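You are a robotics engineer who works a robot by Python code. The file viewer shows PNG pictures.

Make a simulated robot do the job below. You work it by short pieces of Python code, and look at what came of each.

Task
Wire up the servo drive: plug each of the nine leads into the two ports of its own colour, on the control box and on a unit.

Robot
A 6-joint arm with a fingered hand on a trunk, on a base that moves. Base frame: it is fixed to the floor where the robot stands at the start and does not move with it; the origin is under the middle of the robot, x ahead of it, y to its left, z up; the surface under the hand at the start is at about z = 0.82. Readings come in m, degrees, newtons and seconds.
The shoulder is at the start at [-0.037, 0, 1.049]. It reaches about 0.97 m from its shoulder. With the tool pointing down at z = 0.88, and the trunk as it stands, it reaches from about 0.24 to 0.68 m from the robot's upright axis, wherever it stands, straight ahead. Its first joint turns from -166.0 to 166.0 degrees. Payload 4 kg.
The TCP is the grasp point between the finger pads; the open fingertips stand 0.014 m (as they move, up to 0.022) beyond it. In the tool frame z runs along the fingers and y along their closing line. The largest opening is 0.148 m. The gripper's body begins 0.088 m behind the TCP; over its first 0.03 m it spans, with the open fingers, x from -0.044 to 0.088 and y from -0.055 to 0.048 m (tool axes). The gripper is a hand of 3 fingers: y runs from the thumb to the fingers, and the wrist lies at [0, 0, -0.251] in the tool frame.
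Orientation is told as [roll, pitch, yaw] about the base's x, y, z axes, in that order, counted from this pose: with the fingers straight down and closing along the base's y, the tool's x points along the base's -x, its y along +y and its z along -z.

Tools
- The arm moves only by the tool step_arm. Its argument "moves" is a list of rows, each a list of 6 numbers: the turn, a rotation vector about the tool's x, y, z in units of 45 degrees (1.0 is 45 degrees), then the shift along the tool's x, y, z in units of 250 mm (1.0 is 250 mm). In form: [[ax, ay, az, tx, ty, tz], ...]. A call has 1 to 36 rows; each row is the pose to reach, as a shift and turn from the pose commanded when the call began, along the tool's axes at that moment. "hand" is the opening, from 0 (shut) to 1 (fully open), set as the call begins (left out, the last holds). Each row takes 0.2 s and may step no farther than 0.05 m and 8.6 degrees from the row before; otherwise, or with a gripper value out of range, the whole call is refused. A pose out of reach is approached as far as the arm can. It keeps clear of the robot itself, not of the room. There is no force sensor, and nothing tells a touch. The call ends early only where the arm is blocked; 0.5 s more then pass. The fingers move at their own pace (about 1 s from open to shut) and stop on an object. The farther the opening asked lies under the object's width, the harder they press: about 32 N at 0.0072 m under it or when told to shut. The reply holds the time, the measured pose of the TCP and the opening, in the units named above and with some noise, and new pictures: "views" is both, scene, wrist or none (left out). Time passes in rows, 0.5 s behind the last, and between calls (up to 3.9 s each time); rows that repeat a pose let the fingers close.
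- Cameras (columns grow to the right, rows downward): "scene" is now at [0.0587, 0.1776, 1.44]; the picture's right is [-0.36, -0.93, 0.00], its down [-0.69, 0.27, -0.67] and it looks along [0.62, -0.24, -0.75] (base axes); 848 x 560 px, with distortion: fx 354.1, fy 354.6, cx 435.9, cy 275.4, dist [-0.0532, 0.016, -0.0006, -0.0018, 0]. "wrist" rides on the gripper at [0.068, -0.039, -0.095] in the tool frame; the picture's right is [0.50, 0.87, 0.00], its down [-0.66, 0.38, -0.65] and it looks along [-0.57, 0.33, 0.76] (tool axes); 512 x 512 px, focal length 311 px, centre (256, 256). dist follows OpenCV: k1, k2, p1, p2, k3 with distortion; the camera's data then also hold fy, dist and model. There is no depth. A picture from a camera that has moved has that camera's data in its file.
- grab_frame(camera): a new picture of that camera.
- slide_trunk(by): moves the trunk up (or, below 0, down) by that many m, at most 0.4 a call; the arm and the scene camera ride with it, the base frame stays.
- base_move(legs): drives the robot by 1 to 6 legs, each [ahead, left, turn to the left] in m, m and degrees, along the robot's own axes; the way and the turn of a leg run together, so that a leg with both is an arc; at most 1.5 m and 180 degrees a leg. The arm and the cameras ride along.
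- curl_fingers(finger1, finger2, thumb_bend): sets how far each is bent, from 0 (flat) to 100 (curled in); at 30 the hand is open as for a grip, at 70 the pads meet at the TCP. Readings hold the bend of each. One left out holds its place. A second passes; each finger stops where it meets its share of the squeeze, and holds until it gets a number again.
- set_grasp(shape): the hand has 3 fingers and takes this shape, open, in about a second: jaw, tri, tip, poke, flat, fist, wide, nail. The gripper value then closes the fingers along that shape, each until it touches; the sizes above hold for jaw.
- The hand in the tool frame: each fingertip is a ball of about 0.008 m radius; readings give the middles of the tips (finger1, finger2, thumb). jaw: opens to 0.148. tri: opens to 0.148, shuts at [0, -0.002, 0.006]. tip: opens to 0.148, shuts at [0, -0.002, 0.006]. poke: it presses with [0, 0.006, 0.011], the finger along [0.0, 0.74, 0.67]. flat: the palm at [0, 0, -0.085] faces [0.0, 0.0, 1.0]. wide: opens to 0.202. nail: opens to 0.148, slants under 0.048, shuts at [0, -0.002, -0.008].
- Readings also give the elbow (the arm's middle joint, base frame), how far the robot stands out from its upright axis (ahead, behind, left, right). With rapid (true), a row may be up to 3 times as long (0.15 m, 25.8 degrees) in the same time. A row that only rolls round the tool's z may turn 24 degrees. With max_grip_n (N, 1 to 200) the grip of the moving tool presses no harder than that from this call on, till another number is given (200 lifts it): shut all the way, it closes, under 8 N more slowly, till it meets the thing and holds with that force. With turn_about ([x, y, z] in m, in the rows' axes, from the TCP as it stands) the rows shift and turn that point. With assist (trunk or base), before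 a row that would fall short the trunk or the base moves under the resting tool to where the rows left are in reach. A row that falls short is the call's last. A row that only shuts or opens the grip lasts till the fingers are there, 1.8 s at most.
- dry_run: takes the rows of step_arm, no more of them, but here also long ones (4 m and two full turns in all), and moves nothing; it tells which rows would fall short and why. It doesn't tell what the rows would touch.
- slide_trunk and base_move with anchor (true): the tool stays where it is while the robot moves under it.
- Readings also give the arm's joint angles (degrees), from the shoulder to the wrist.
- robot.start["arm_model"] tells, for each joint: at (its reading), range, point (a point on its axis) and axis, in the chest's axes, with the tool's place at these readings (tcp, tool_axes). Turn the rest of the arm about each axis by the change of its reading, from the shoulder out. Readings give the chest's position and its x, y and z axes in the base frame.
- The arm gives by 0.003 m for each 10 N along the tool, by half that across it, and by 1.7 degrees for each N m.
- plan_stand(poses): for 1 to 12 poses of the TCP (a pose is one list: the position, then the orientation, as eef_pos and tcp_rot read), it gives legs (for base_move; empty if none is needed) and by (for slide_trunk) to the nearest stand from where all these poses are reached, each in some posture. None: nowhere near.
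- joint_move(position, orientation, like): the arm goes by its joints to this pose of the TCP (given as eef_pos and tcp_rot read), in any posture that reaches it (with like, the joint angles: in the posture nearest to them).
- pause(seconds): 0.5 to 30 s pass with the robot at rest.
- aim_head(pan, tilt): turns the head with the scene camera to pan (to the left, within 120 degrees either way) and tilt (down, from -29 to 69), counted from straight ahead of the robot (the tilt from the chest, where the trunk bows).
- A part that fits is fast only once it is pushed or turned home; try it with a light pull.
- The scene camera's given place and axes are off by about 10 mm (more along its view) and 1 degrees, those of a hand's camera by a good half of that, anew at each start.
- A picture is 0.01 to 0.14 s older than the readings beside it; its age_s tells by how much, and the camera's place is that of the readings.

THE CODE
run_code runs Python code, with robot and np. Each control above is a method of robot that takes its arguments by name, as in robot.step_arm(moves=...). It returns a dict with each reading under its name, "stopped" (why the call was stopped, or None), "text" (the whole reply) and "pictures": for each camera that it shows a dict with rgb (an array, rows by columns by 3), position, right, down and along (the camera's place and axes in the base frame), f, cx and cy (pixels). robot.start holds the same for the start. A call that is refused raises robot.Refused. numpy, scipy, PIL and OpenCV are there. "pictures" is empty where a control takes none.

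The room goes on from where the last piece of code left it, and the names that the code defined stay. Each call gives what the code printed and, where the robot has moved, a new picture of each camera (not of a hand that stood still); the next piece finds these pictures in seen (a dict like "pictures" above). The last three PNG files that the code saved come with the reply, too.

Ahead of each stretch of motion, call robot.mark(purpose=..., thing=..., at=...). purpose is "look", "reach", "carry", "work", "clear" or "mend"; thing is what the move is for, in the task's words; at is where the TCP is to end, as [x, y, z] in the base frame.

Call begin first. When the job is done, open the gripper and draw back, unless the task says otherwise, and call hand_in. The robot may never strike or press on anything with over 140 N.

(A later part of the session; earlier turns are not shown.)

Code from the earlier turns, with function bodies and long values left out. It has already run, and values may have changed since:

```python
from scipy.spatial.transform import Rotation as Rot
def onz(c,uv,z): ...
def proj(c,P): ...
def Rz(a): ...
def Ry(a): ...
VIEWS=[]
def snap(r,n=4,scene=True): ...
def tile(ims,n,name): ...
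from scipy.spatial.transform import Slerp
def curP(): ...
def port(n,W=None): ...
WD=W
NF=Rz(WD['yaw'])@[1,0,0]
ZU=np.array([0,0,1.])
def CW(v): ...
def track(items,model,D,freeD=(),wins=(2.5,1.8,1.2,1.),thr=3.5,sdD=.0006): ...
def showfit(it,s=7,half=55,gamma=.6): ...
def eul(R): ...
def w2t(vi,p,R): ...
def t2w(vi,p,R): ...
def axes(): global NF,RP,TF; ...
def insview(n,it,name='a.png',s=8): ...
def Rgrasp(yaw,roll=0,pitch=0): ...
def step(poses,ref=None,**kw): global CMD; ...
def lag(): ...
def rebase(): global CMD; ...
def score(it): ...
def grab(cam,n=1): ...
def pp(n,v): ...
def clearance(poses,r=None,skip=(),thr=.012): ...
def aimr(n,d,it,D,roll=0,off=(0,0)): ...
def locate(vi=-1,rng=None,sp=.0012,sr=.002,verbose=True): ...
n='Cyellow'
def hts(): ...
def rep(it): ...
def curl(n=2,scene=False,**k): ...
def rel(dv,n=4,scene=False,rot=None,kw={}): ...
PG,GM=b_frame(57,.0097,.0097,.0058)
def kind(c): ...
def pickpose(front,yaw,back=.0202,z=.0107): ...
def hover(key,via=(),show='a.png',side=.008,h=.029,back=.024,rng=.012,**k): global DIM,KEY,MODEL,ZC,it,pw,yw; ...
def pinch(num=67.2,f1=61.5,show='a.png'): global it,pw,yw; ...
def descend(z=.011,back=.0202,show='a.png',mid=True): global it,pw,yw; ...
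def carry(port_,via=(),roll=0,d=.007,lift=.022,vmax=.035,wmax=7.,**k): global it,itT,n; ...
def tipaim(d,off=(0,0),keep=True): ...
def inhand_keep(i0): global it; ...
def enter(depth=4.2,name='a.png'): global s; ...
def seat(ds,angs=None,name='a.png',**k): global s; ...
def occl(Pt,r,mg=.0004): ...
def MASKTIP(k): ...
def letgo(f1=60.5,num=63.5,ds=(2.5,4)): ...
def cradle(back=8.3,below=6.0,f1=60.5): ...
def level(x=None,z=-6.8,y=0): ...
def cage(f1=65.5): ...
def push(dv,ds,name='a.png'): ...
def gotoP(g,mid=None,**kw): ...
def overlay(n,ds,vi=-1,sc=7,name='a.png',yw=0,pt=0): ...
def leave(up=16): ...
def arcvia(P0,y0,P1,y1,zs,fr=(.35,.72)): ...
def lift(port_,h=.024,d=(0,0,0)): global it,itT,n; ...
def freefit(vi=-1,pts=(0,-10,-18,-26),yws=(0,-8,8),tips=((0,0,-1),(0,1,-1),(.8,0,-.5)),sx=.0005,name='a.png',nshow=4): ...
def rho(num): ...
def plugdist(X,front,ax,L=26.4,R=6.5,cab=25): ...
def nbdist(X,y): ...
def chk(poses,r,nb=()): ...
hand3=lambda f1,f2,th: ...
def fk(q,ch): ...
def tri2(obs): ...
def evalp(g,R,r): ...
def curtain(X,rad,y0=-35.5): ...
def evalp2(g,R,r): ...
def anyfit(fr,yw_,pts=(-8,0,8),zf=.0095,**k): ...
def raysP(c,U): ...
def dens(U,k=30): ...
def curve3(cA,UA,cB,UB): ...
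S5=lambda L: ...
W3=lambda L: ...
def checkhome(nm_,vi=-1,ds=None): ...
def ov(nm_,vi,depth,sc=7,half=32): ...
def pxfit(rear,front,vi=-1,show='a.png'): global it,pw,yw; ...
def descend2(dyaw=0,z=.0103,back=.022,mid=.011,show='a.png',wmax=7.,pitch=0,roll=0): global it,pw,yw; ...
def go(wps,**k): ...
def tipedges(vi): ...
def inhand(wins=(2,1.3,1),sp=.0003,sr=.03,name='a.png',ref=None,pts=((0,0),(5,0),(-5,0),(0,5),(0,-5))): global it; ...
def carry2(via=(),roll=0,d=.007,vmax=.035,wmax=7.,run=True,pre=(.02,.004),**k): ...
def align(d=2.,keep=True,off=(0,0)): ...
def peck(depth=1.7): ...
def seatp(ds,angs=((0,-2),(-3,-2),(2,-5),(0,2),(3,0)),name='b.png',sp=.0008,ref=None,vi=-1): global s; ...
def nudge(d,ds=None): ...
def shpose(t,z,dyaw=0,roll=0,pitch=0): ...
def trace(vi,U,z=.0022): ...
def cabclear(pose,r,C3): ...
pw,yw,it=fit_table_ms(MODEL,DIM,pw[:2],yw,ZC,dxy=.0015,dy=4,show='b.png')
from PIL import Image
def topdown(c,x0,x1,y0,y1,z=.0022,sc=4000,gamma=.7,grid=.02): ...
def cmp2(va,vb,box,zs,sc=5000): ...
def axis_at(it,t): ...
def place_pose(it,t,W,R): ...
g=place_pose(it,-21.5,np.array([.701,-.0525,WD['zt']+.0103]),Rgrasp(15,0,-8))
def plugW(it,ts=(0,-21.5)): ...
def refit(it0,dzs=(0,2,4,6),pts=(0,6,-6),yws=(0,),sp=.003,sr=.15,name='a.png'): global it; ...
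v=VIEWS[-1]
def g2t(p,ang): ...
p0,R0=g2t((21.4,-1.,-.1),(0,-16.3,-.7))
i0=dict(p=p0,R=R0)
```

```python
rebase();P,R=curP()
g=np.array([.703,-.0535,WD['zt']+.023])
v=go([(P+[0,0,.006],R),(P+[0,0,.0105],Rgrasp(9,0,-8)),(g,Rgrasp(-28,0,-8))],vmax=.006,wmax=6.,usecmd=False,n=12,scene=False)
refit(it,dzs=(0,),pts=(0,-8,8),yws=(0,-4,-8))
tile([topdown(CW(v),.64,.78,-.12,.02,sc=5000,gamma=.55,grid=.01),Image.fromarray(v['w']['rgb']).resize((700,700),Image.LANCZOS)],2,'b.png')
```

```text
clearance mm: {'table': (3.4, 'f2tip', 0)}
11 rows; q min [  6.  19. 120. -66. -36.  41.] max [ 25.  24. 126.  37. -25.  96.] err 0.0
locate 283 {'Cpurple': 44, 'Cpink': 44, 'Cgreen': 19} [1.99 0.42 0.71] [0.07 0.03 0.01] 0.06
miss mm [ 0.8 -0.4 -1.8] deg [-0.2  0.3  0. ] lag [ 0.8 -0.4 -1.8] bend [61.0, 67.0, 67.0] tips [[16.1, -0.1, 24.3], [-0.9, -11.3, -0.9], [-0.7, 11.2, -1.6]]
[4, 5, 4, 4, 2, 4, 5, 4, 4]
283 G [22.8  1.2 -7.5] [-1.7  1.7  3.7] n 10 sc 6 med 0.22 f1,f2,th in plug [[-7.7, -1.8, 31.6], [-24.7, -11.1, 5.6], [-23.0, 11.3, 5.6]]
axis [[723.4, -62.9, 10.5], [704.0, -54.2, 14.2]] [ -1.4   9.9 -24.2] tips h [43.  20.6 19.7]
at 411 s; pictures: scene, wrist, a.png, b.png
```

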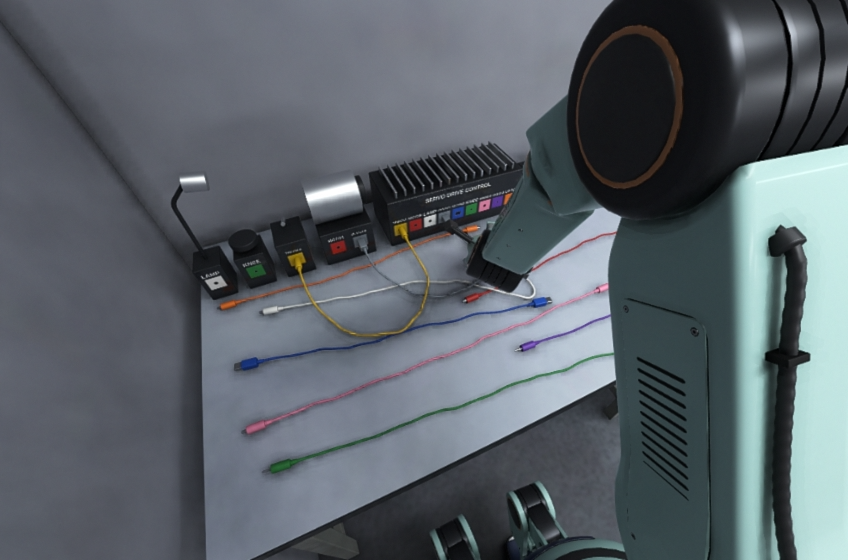

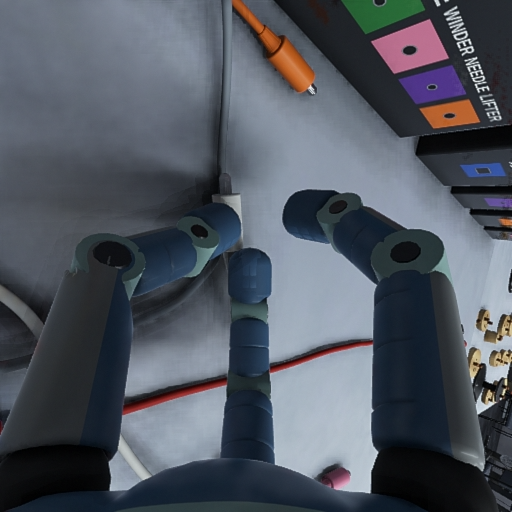

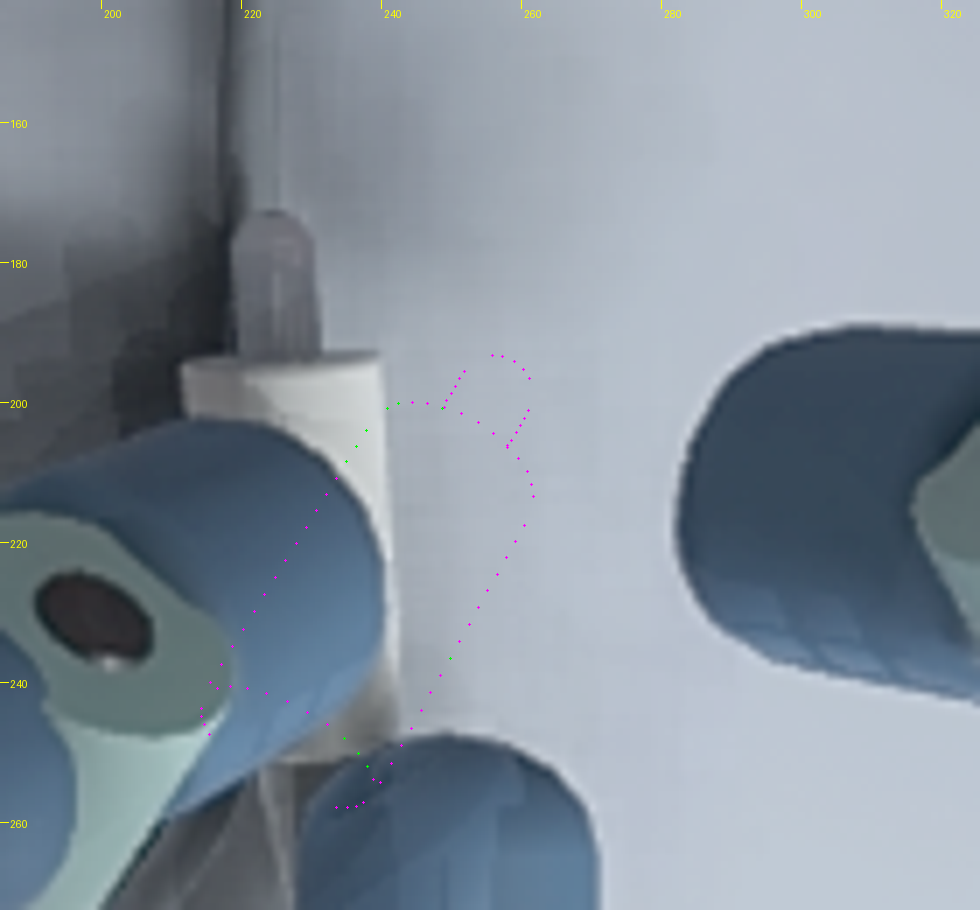

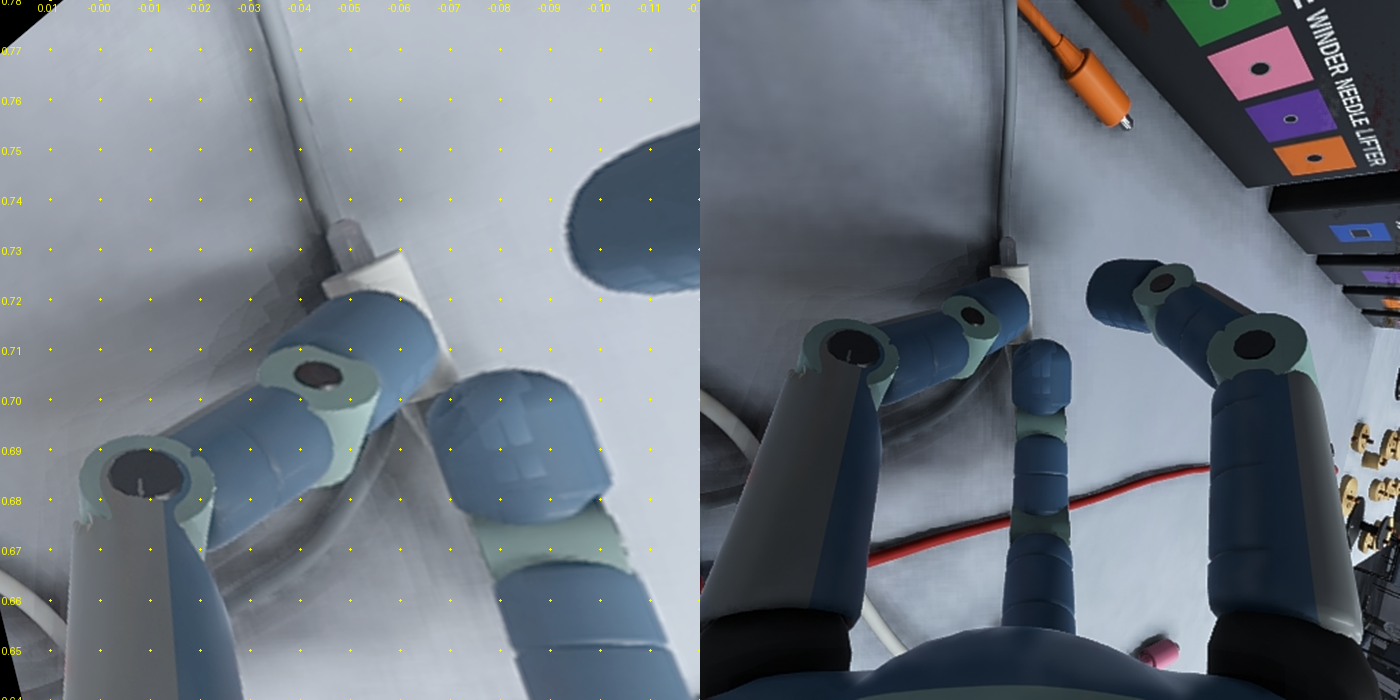

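```python
def pxfree(rear,front,zs=((6.5,6.5),(9,9),(11,11),(6.5,11),(11,6.5)),vi=-1,name='a.png',sz=.004,nshow=4):
    global it,pw,yw
    vi%=len(VIEWS);c=CW(VIEWS[vi]);B=[]
    for zr,zf in zs:
        a=onz(c,np.array([rear],float),WD['zt']+zr/1000)[0];b=onz(c,np.array([front],float),WD['zt']+zf/1000)[0];d=b-a
        Q=Rz(np.degrees(np.arctan2(d[1],d[0])))@Ry(-np.degrees(np.arctan2(d[2],np.hypot(d[0],d[1]))));p,R=w2t(vi,b,Q)
        def pr(q,S,p=p,R=R): return np.r_[(q-p)/sz,Rot.from_matrix(R.T@S).as_rotvec()/[.02 if DIM.get('round') else .1,.15,.2]]
        i=dict(vi=vi,p=p,R=R,prior=pr);track([i],MODEL,DIM,wins=(3,2,1.3,1));i['sc']=score(i);B.append(i)
    B.sort(key=lambda b:-b['sc'])
    for b in B[:nshow]: print(round(b['sc']),round(float(np.median(abs(b['e']))),2),end=' ');plugW(b,(0,-26))
    it=B[0];rep(it);pw,Rw=t2w(vi,it['p'],it['R']);yw=eul(Rw)[2]
    if name: showfit(it,s=7,half=60).save(name)
VIEWS[-1]['w']=grab('wrist',20)
pxfree((228,248),(225.5,194))
```

```text
42 0.15 axis [[724.3, -44.9, 12.6], [700.0, -53.4, 16.1]] [ 0.5  7.8 19.4] tips h [43.  20.6 19.7]
40 0.11 axis [[724.5, -45.7, 11.4], [701.2, -57.1, 11.1]] [-0.  -0.7 25.9] tips h [43.  20.6 19.7]
40 0.12 axis [[724.5, -45.7, 11.4], [701.2, -57.1, 11.1]] [-0.  -0.8 26. ] tips h [43.  20.6 19.7]
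40 0.1 axis [[724.5, -45.6, 11.6], [701.2, -57.1, 11.0]] [ 0.4 -1.2 26.3] tips h [43.  20.6 19.7]
283 G [14.9 17.6 -6.5] [-5.3  2.1 46.9] n 50 sc 42 med 0.15 f1,f2,th in plug [[-13.2, -15.6, 29.0], [-32.1, -8.5, 3.7], [-15.5, 6.6, 5.0]]
at 411 s; pictures: a.png
```

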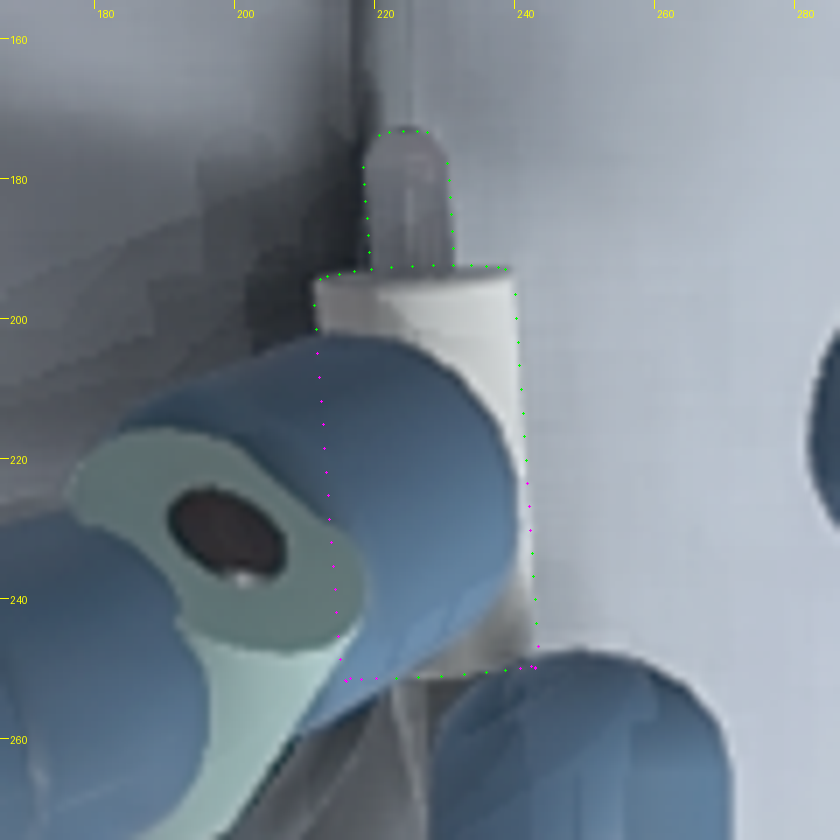

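```python
rebase();P,R=curP()
r=step([(P+[0,0,.002],R),(P+[0,0,.0055],R),(P+[0,0,.007],R)]);snap(r,2,False)
v=curl(finger1=62,finger2=63.3,thumb_bend=63.3,n=10)
f=np.array([.7245,-.0457]);c=CW(v)
ur,uf=proj(c,[.7012,-.0571,WD['zt']+.011]),proj(c,[.7245,-.0457,WD['zt']+.011]);print(ur,uf)
pxfree(ur,uf)
```

```text
locate 285 {'Cpurple': 44, 'Cpink': 44, 'Cgreen': 22} [ 1.41  0.28 -0.39] [ 0.06  0.01 -0.01] 0.06
bend [62.0, 63.0, 63.0] tips [[16.2, 0.7, 23.0], [-1.9, -18.3, -4.1], [-2.4, 18.0, -4.8]] lag [ 0.6 -1.2  0.2]
[219.0673 247.1222] [214.0332 193.9622]
27 0.29 axis [[724.7, -44.1, 13.8], [701.7, -56.2, 12.1]] [-0.1 -3.6 27.9] tips h [48.9 24.8 23.9]
26 0.25 axis [[725.5, -48.5, 8.7], [701.6, -58.8, 8.3]] [ 0.3 -0.9 23.4] tips h [48.9 24.8 23.9]
26 0.31 axis [[724.9, -44.9, 12.6], [701.7, -56.7, 11.4]] [-0.  -2.5 27. ] tips h [48.9 24.8 23.9]
26 0.32 axis [[725.0, -45.5, 11.8], [701.7, -57.0, 11.0]] [-0.  -1.7 26.3] tips h [48.9 24.8 23.9]
285 G [ 14.7  19.2 -12.6] [-6.7 -8.4 56.6] n 42 sc 27 med 0.29 f1,f2,th in plug [[-9.2, -15.7, 35.8], [-38.7, -8.4, 13.4], [-9.1, 12.5, 10.8]]
at 412 s; pictures: scene, wrist, a.png
```

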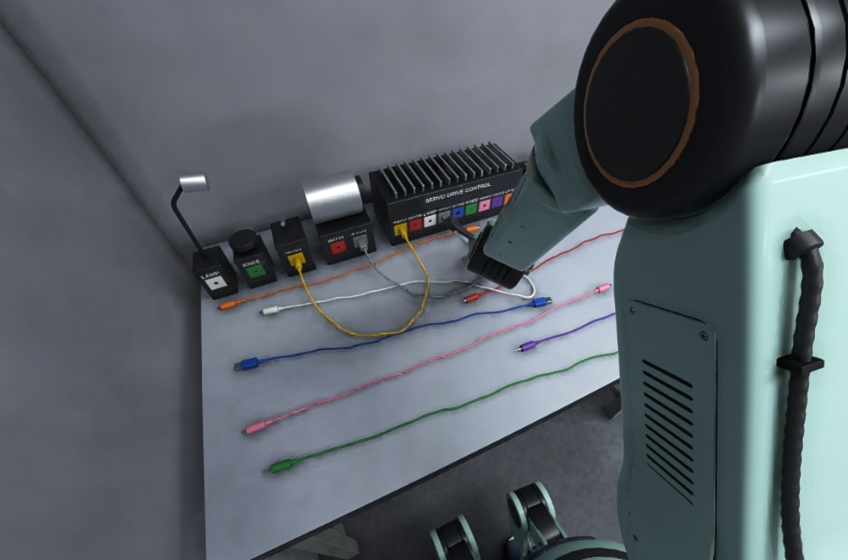

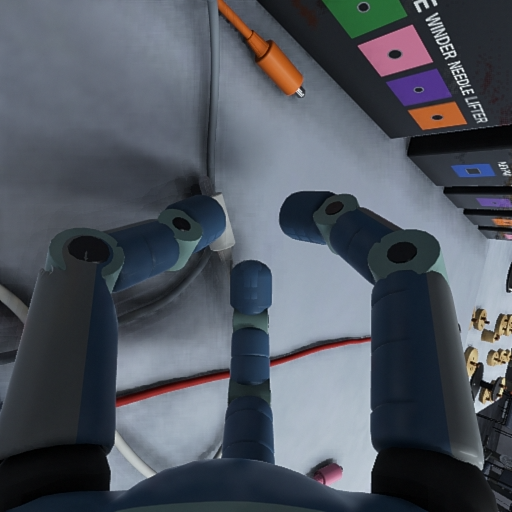

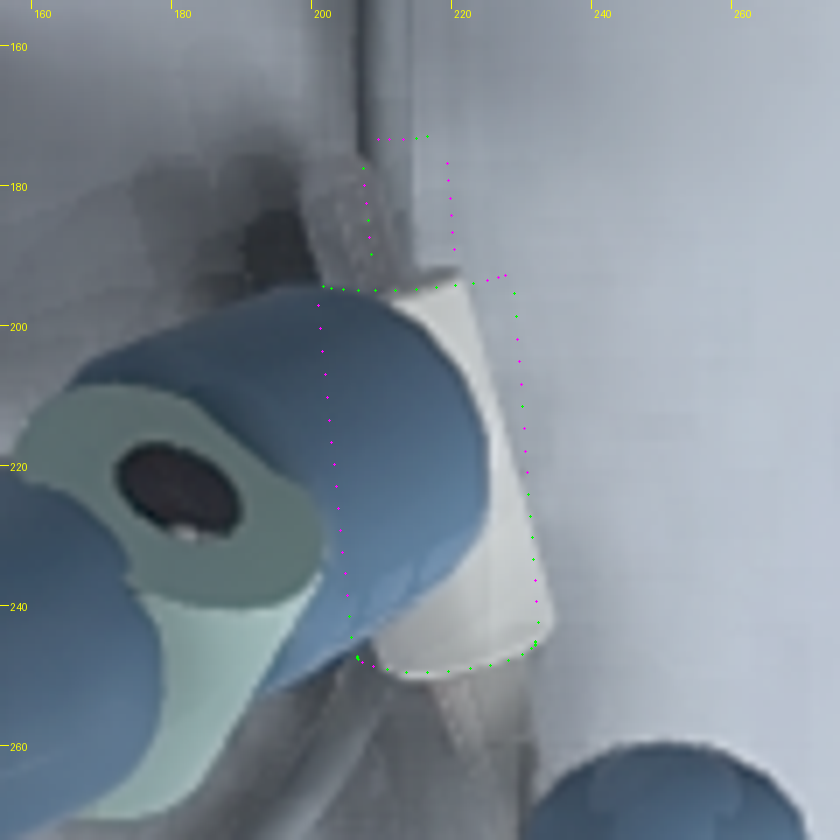

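```python
pxfree((222,247),(208.5,195),zs=((6.5,6.5),(9,9),(11,11),(6.5,11),(11,6.5),(11,9),(12,8)),nshow=7)
v=VIEWS[-1]
topdown(CW(v),.64,.78,-.12,.02,sc=6000,gamma=.55,grid=.01).save('b.png')
```

```text
50 0.16 axis [[722.7, -41.6, 12.2], [702.6, -58.1, 11.9]] [ 0.3 -0.8 39.1] tips h [48.9 24.8 23.9]
49 0.13 axis [[722.8, -42.1, 11.6], [702.5, -58.4, 11.5]] [-0.  -0.1 38.6] tips h [48.9 24.8 23.9]
49 0.1 axis [[723.1, -44.1, 8.8], [702.3, -59.7, 10.1]] [ 0.6  2.9 36.9] tips h [48.9 24.8 23.9]
49 0.12 axis [[723.1, -44.3, 8.5], [702.3, -59.8, 10.0]] [ 0.7  3.3 36.7] tips h [48.9 24.8 23.9]
49 0.12 axis [[722.9, -42.9, 10.5], [702.5, -58.9, 10.9]] [ 0.   0.9 38. ] tips h [48.9 24.8 23.9]
48 0.09 axis [[723.0, -43.7, 9.4], [702.4, -59.4, 10.3]] [ 0.   2.1 37.4] tips h [48.9 24.8 23.9]
48 0.09 axis [[723.0, -43.3, 9.8], [702.4, -59.2, 10.6]] [ 0.2  1.6 37.6] tips h [48.9 24.8 23.9]
285 G [ 12.1  20.4 -14.5] [-7.1 -4.2 67.4] n 59 sc 50 med 0.16 f1,f2,th in plug [[-13.9, -16.1, 36.9], [-40.3, -3.6, 13.1], [-7.1, 11.1, 11.7]]
at 412 s; pictures: a.png, b.png
```

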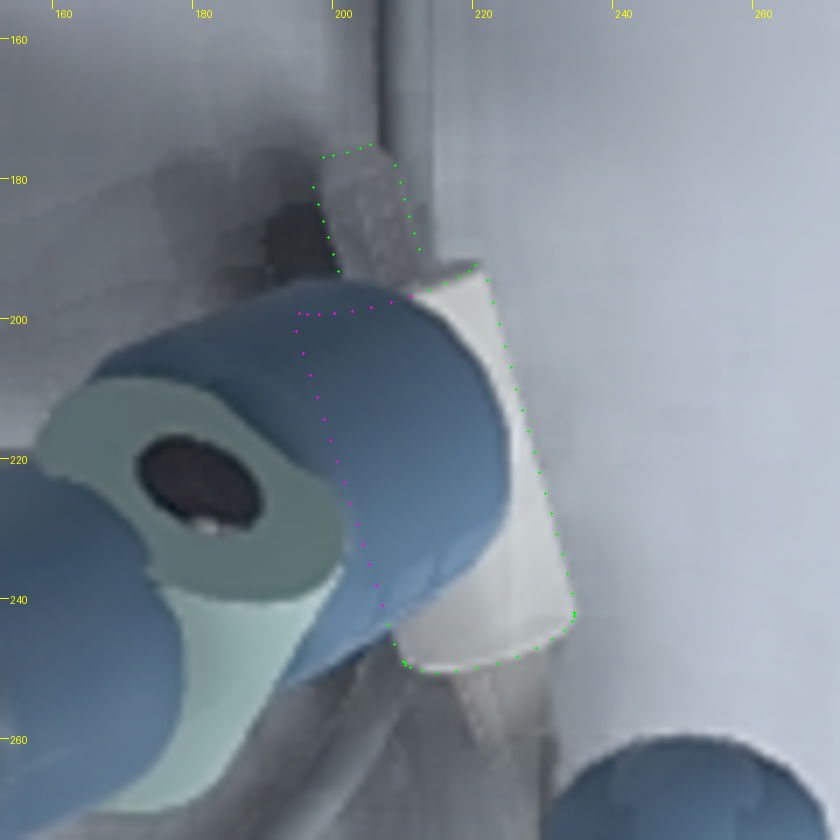

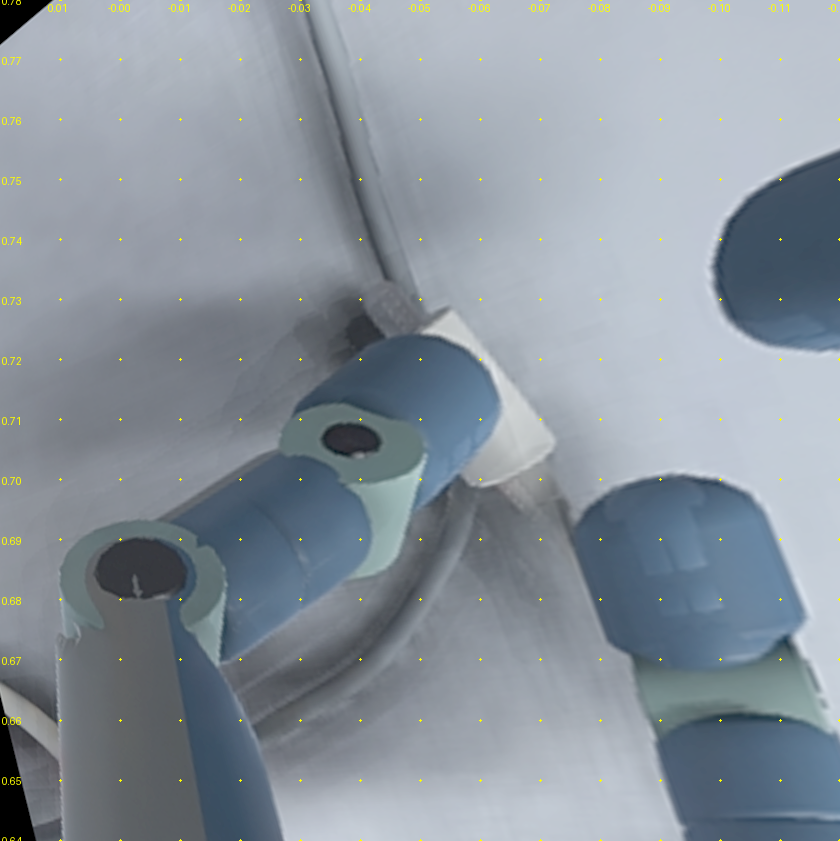

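```python
rebase();P,R=curP()
W=np.array([.7071,-.0557,0])+Rz(37.5)[:,0]*.002
g=np.r_[W[:2],WD['zt']+.024]
v=go([(np.r_[(P*.5+g*.5)[:2],WD['zt']+.031],Rgrasp(5,0,-10)),(np.r_[g[:2],WD['zt']+.029],Rgrasp(33,0,-12)),(g,Rgrasp(37.5,0,-13))],vmax=.008,wmax=7.,usecmd=False,n=14,scene=False)
c=CW(v);ur,uf=proj(c,[.7024,-.0593,WD['zt']+.0105]),proj(c,[.723,-.0435,WD['zt']+.0095])
pxfree(ur,uf,zs=((6.5,6.5),(9,9),(11,11),(11,6.5),(11,9),(12,8)),nshow=6)
topdown(CW(v),.64,.78,-.12,.02,sc=6000,gamma=.55,grid=.01).save('b.png')
```

```text
clearance mm: {'table': (11.9, 'thtip', 11)}
12 rows; q min [   7.   18.  104. -105.  -46.   42.] max [ 29.  28. 124.  35. -22. 115.] err 0.0
locate 286 {'Cwhite': 32, 'Cred': 14, 'Cblue': 40, 'Cgrey': 34} [0.61 1.1  1.18] [0.07 0.03 0.08] 0.1
miss mm [-1.5 -0.3  0.2] deg [ 0.4 -0.1  0.2] lag [-1.5 -0.3  0.2] bend [62.0, 63.0, 63.0] tips [[16.2, 0.7, 23.0], [-1.9, -18.3, -4.1], [-2.4, 18.0, -4.8]]
60 0.12 axis [[723.7, -43.7, 8.6], [702.8, -59.1, 10.0]] [-0.1  3.  36.4] tips h [43.1 20.6 20.1]
60 0.13 axis [[723.7, -43.7, 8.7], [702.8, -59.1, 10.1]] [ 0.3  3.1 36.3] tips h [43.1 20.6 20.1]
60 0.13 axis [[723.6, -43.7, 8.7], [702.7, -59.1, 10.1]] [-0.1  3.1 36.3] tips h [43.1 20.6 20.1]
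60 0.13 axis [[723.6, -43.7, 8.7], [702.7, -59.0, 10.2]] [ 0.2  3.2 36.3] tips h [43.1 20.6 20.1]
60 0.13 axis [[723.6, -43.7, 8.7], [702.7, -59.0, 10.2]] [ 0.   3.2 36.3] tips h [43.1 20.6 20.1]
52 0.19 axis [[723.1, -43.1, 10.1], [703.1, -59.7, 8.7]] [-0.  -3.  39.7] tips h [43.1 20.6 20.1]
286 G [ 22.8  -1.4 -10.9] [ 0.  -9.6 -1.4] n 66 sc 60 med 0.12 f1,f2,th in plug [[-0.9, 1.9, 34.5], [-22.8, -17.5, 10.8], [-24.3, 18.7, 10.3]]
at 415 s; pictures: scene, wrist, a.png, b.png
```

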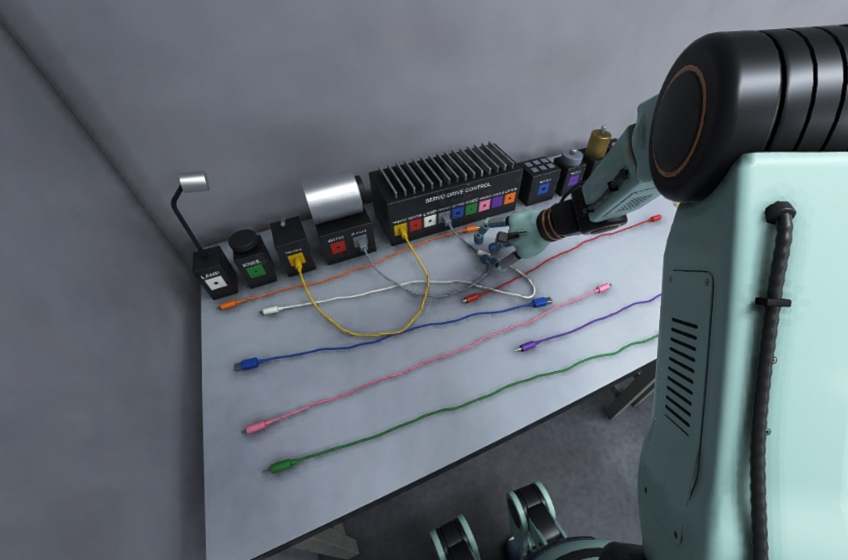

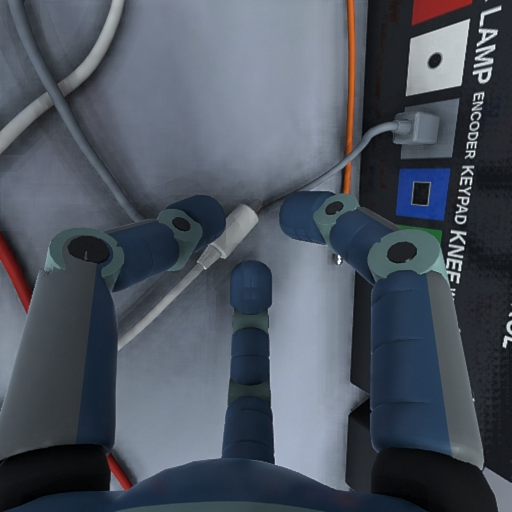

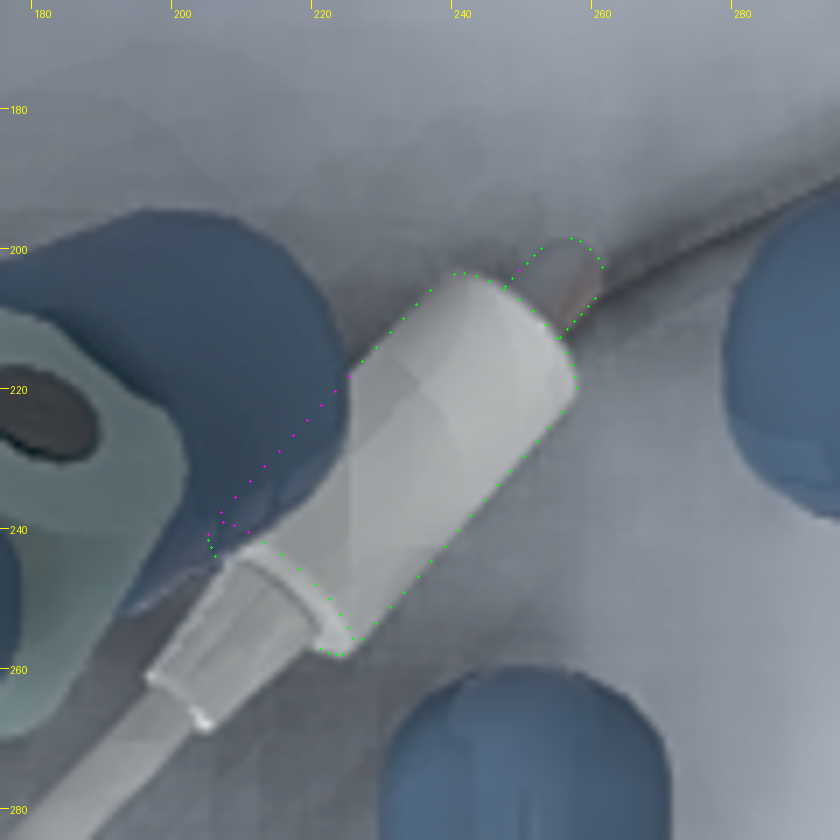

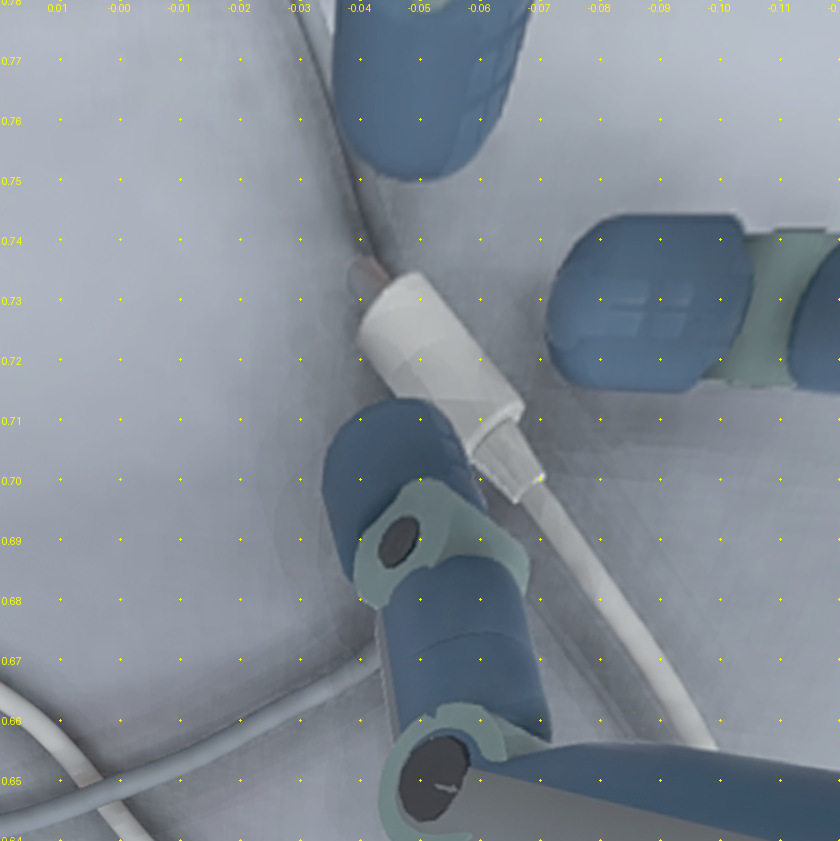

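```python
def replug(name='a.png',**k):
    """refit a plug that lies still, from its last world pose"""
    p,R=t2w(it['vi'],it['p'],it['R']);c=CW(VIEWS[-1]);r_=p-R[:,0]*.026
    z=((r_[2]-WD['zt'])*1000,(p[2]-WD['zt'])*1000)
    pxfree(proj(c,r_),proj(c,p),zs=(z,(z[0]+1.5,z[1]),(z[0],z[1]-1.5)),nshow=3,name=name,**k)
rebase();P,R=curP();Y=Rz(36.3)
d=Y@[.0015,-.0006,0]
r=step([(P+d*.6+[0,0,-.003],R),(P+d+[0,0,-.007],R),(P+d+[0,0,-.0098],R),(P+d+[0,0,-.0108],R)]);snap(r,12,False);locate();print(lag())
replug(sz=.002)
```

```text
locate 287 {'Cwhite': 32, 'Cred': 8, 'Cblue': 36, 'Cgrey': 34} [ 0.85  1.   -0.1 ] [0.04 0.01 0.02] 0.1
[0.4 1.  0.6]
73 0.11 axis [[723.1, -43.5, 9.3], [702.1, -58.8, 10.8]] [-0.   3.5 36.1] tips h [32.9 10.4 10. ]
73 0.11 axis [[723.1, -43.5, 9.3], [702.1, -58.8, 10.9]] [ 0.1  3.5 36.1] tips h [32.9 10.4 10. ]
72 0.11 axis [[723.2, -43.6, 9.2], [702.2, -58.8, 10.7]] [ 0.1  3.5 36.1] tips h [32.9 10.4 10. ]
287 G [17.7 -0.8 -0.9] [ 0.1 -9.1 -1.5] n 78 sc 73 med 0.11 f1,f2,th in plug [[2.2, 1.5, 23.9], [-19.4, -18.1, -0.0], [-21.0, 18.2, -0.6]]
at 416 s; pictures: scene, wrist, a.png
```

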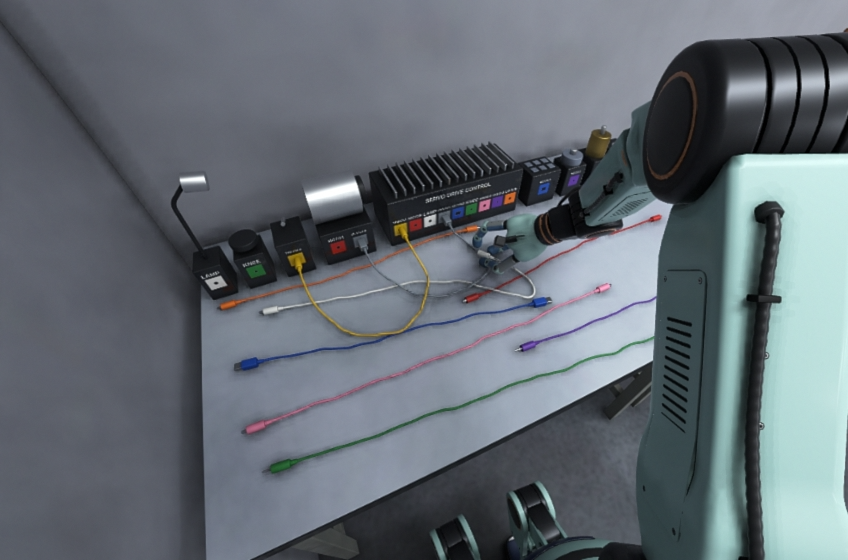

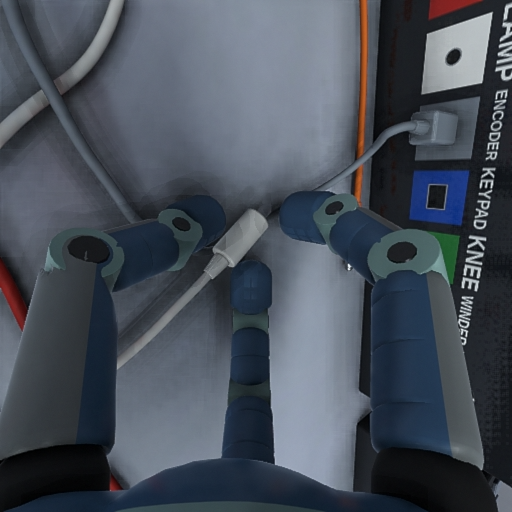

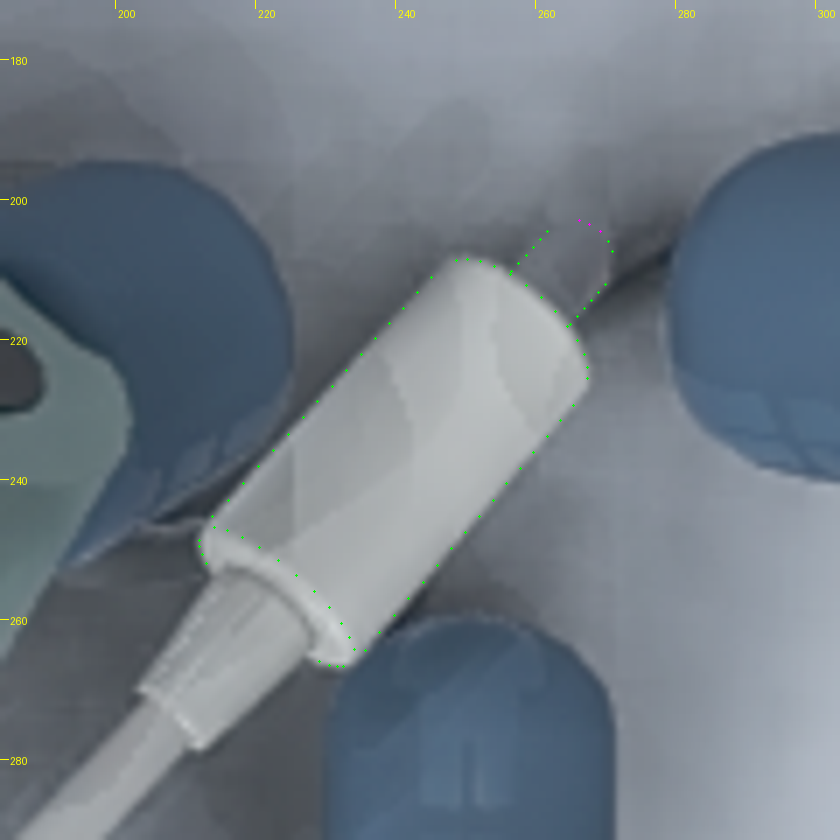

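```python
v=curl(finger1=63,finger2=64.7,thumb_bend=64.7,n=2);print(hts())
rebase();P,R=curP();d=Y@[-.0018,0,0];dz=(8.9-hts()[1:].min())/1000
r=step([(P+d*.6+[0,0,dz*.6],R),(P+d+[0,0,dz],R)]);snap(r,12,False);locate();print(lag())
replug(sz=.002)
```

```text
locate 288 {'Cred': 8, 'Cgreen': 5, 'Cgrey': 34, 'Cblue': 43, 'Cwhite': 32} [ 0.87  0.95 -0.11] [0.04 0.01 0.02] 0.09
bend [63.0, 64.0, 64.0] tips [[13.3, 0.6, 21.1], [-2.7, -16.6, -4.5], [-2.9, 16.5, -4.0]] lag [0.3 1.1 0.7]
[31.8 10.2 11. ]
locate 289 {'Cred': 6, 'Cgreen': 7, 'Cgrey': 34, 'Cblue': 44, 'Cwhite': 32} [-0.42  0.16 -0.55] [ 0.02 -0.02  0.02] 0.09
[-0.1  0.1 -0.2]
58 0.09 axis [[723.1, -43.5, 9.2], [702.2, -58.9, 10.9]] [ 0.   3.7 36.2] tips h [30.3  8.8  9.5]
58 0.09 axis [[723.1, -43.6, 9.2], [702.2, -58.9, 10.9]] [ 0.2  3.7 36.2] tips h [30.3  8.8  9.5]
58 0.09 axis [[723.2, -43.6, 9.1], [702.3, -58.9, 10.8]] [ 0.2  3.7 36.2] tips h [30.3  8.8  9.5]
289 G [19.3 -1.1  0.8] [ 0.  -9.  -1.4] n 64 sc 58 med 0.09 f1,f2,th in plug [[-2.8, 1.5, 21.0], [-22.2, -16.1, -1.9], [-23.1, 17.0, -1.3]]
at 418 s; pictures: scene, wrist, a.png
```

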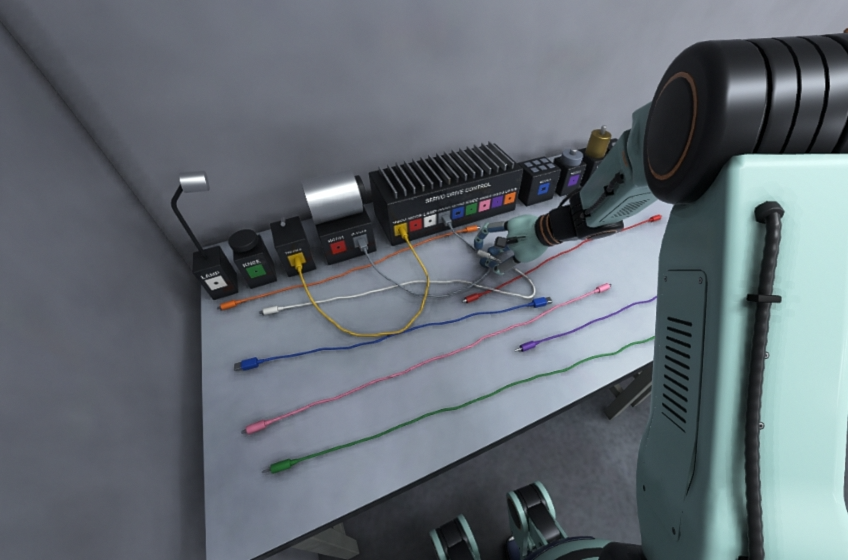

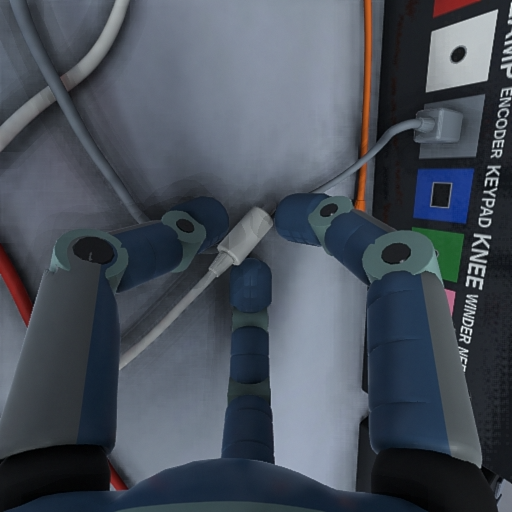

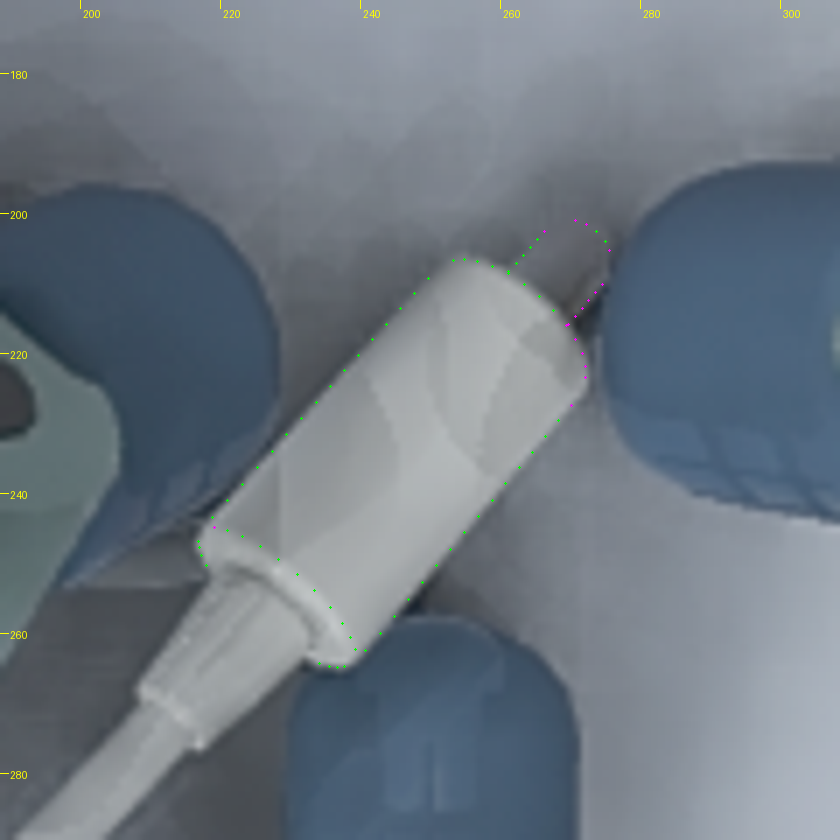

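```python
i289=it
v=curl(finger1=65,finger2=68.7,thumb_bend=68.7,n=14)
refit(i289,dzs=(0,2,4),pts=(0,8,-8),yws=(0,))
```

```text
locate 290 {'Cred': 5, 'Cgreen': 17, 'Cgrey': 34, 'Cblue': 44, 'Cwhite': 32} [-0.43  0.13 -0.63] [ 0.03 -0.02  0.02] 0.09
bend [65.0, 66.0, 66.0] tips [[12.2, -0.2, 18.2], [0.4, -12.1, -3.4], [-2.1, 11.7, 0.2]] lag [-0.1  0.  -0.4]
[13, 22, 12, 11, 17, 14, 20, 11, 12]
290 G [19.8 -0.8 -2.8] [-0.1 -0.8  0. ] n 31 sc 22 med 0.24 f1,f2,th in plug [[-7.3, 0.5, 21.1], [-19.4, -11.3, -0.3], [-21.8, 12.5, 3.3]]
axis [[722.8, -43.5, 5.4], [706.1, -56.4, 9.8]] [ 0.2 11.9 37.7] tips h [27.6  9.  13.2]
at 419 s; pictures: scene, wrist, a.png
```

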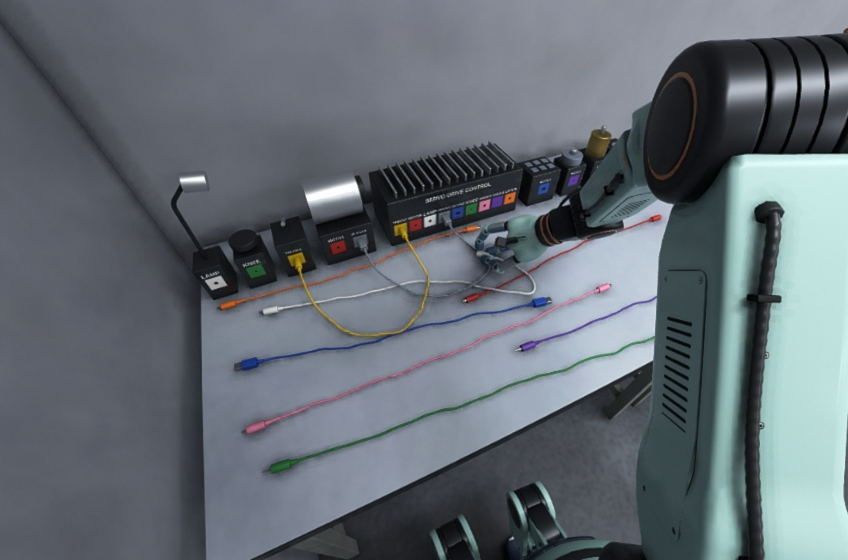

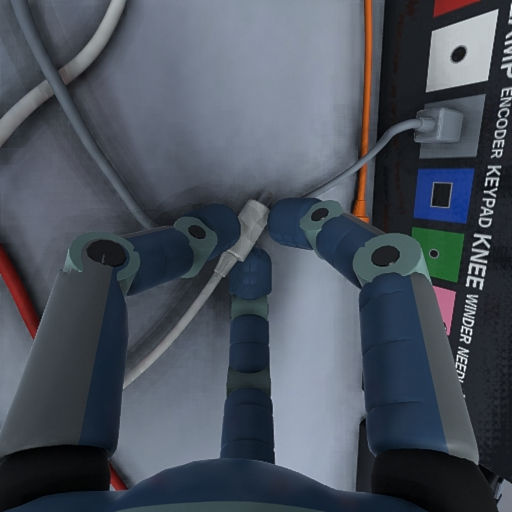

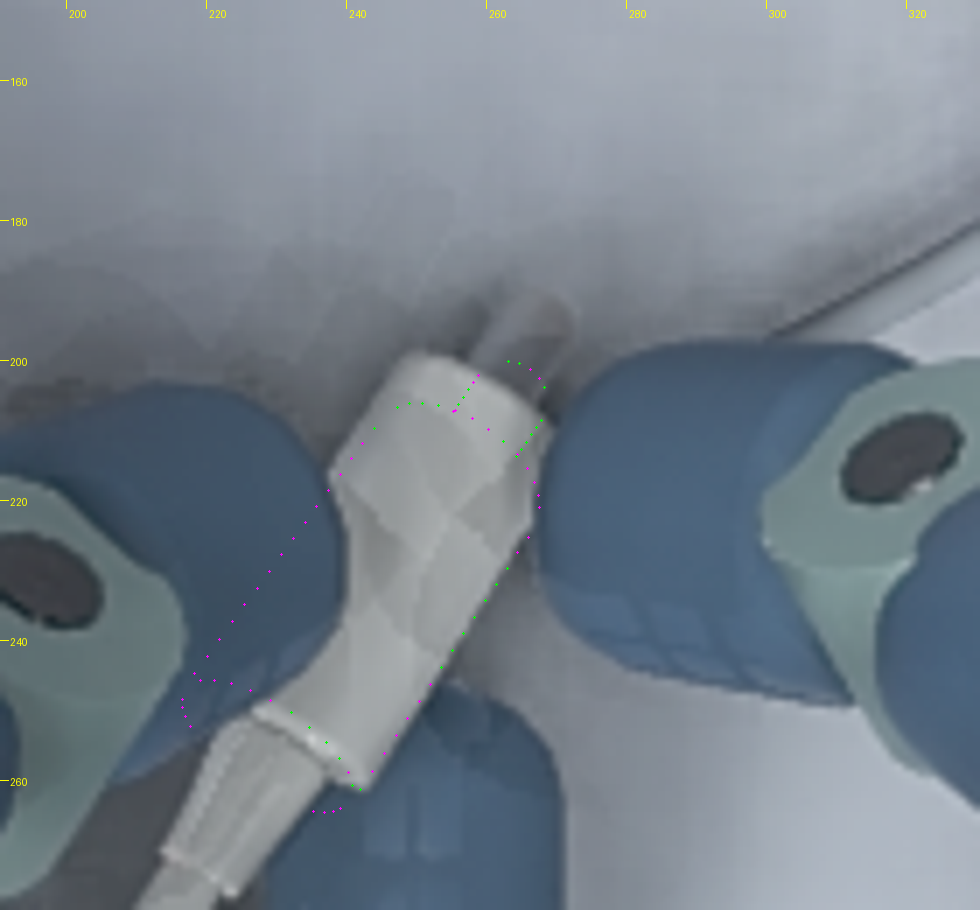

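```python
pxfree((229,255),(258,208),zs=((9,9),(11,9),(13,9),(13,11),(11,7)),nshow=5)
print(VIEWS[-1]['r']['fingertips'],VIEWS[-1]['r']['bend'])
```

```text
43 0.13 axis [[719.8, -38.8, 11.9], [702.5, -58.3, 12.2]] [ 0.1  0.6 48.4] tips h [27.6  9.  13.2]
43 0.14 axis [[719.9, -38.9, 11.7], [702.7, -58.3, 12.0]] [-0.   0.6 48.5] tips h [27.6  9.  13.2]
43 0.11 axis [[721.5, -39.1, 9.7], [704.1, -58.4, 10.7]] [ 0.4  2.3 47.9] tips h [27.6  9.  13.2]
43 0.11 axis [[721.4, -39.1, 9.8], [704.0, -58.4, 10.8]] [ 0.1  2.4 47.9] tips h [27.6  9.  13.2]
42 0.09 axis [[721.6, -39.1, 9.5], [704.3, -58.5, 10.5]] [ 0.4  2.2 48.1] tips h [27.6  9.  13.2]
290 G [18.9  4.8  3.7] [ -2.6 -11.8  11.1] n 53 sc 43 med 0.13 f1,f2,th in plug [[-4.4, -4.4, 15.6], [-22.4, -12.9, -3.1], [-19.6, 10.7, 1.0]]
[[0.0147, 0.0087, 0.0061], [-0.0125, 0.0068, 0.008], [0.0008, -0.0131, 0.0039]] [65.0, 66.0, 66.0]
at 419 s; pictures: a.png
```

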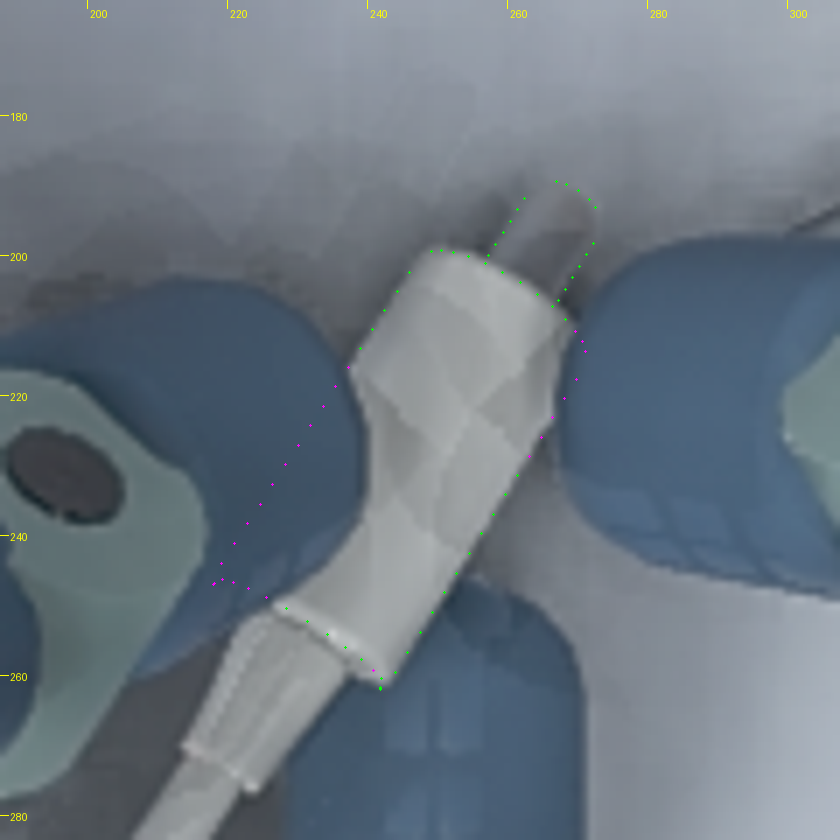

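```python
itT=it;rebase();P,R=curP();ROLL=-6
tgt=aimr(n,.018,it,DIM,roll=ROLL);print(eul(RP.T@tgt[1]@GM.T),((tgt[0]-port(n))@RP*1000).round(1))
sl=Slerp([0,1],Rot.from_matrix([R,tgt[1]]))
wps=[(P+[0,0,.012],R),(P+[.002,.012,.034],sl(.2).as_matrix()),(pp(n,(-85,-25,6)),sl(.75).as_matrix()),(tgt[0]-NF*.012+ZU*.002,tgt[1]),tgt]
go(wps,vmax=.018,wmax=6.,run=False,usecmd=False)
home=aimr(n,-.0087,it,DIM,roll=ROLL);clearance([home]);clearance([aimr(n,-.004,it,DIM,roll=ROLL)]);
```

```text
[ -7.1  10.6 -12.3] [-46.5  -1.1   0.5]
clearance mm: {'table': (5.0, 'f2tip', 0), 'Cgrey': (11.4, 'f2dist', 11)}
12 rows; q min [   0.   17.  104. -104.  -47.   15.] max [ 29.  29. 118.  47. -12. 116.] err 0.0
clearance mm: {'unit': (-5.4, 'f1dip', 0), 'Cgrey': (0.9, 'f2dist', 0)}
clearance mm: {'unit': (-0.7, 'f1dip', 0), 'Cgrey': (1.2, 'f2dip', 0)}
at 419 s; pictures: none, as the robot has not moved
```

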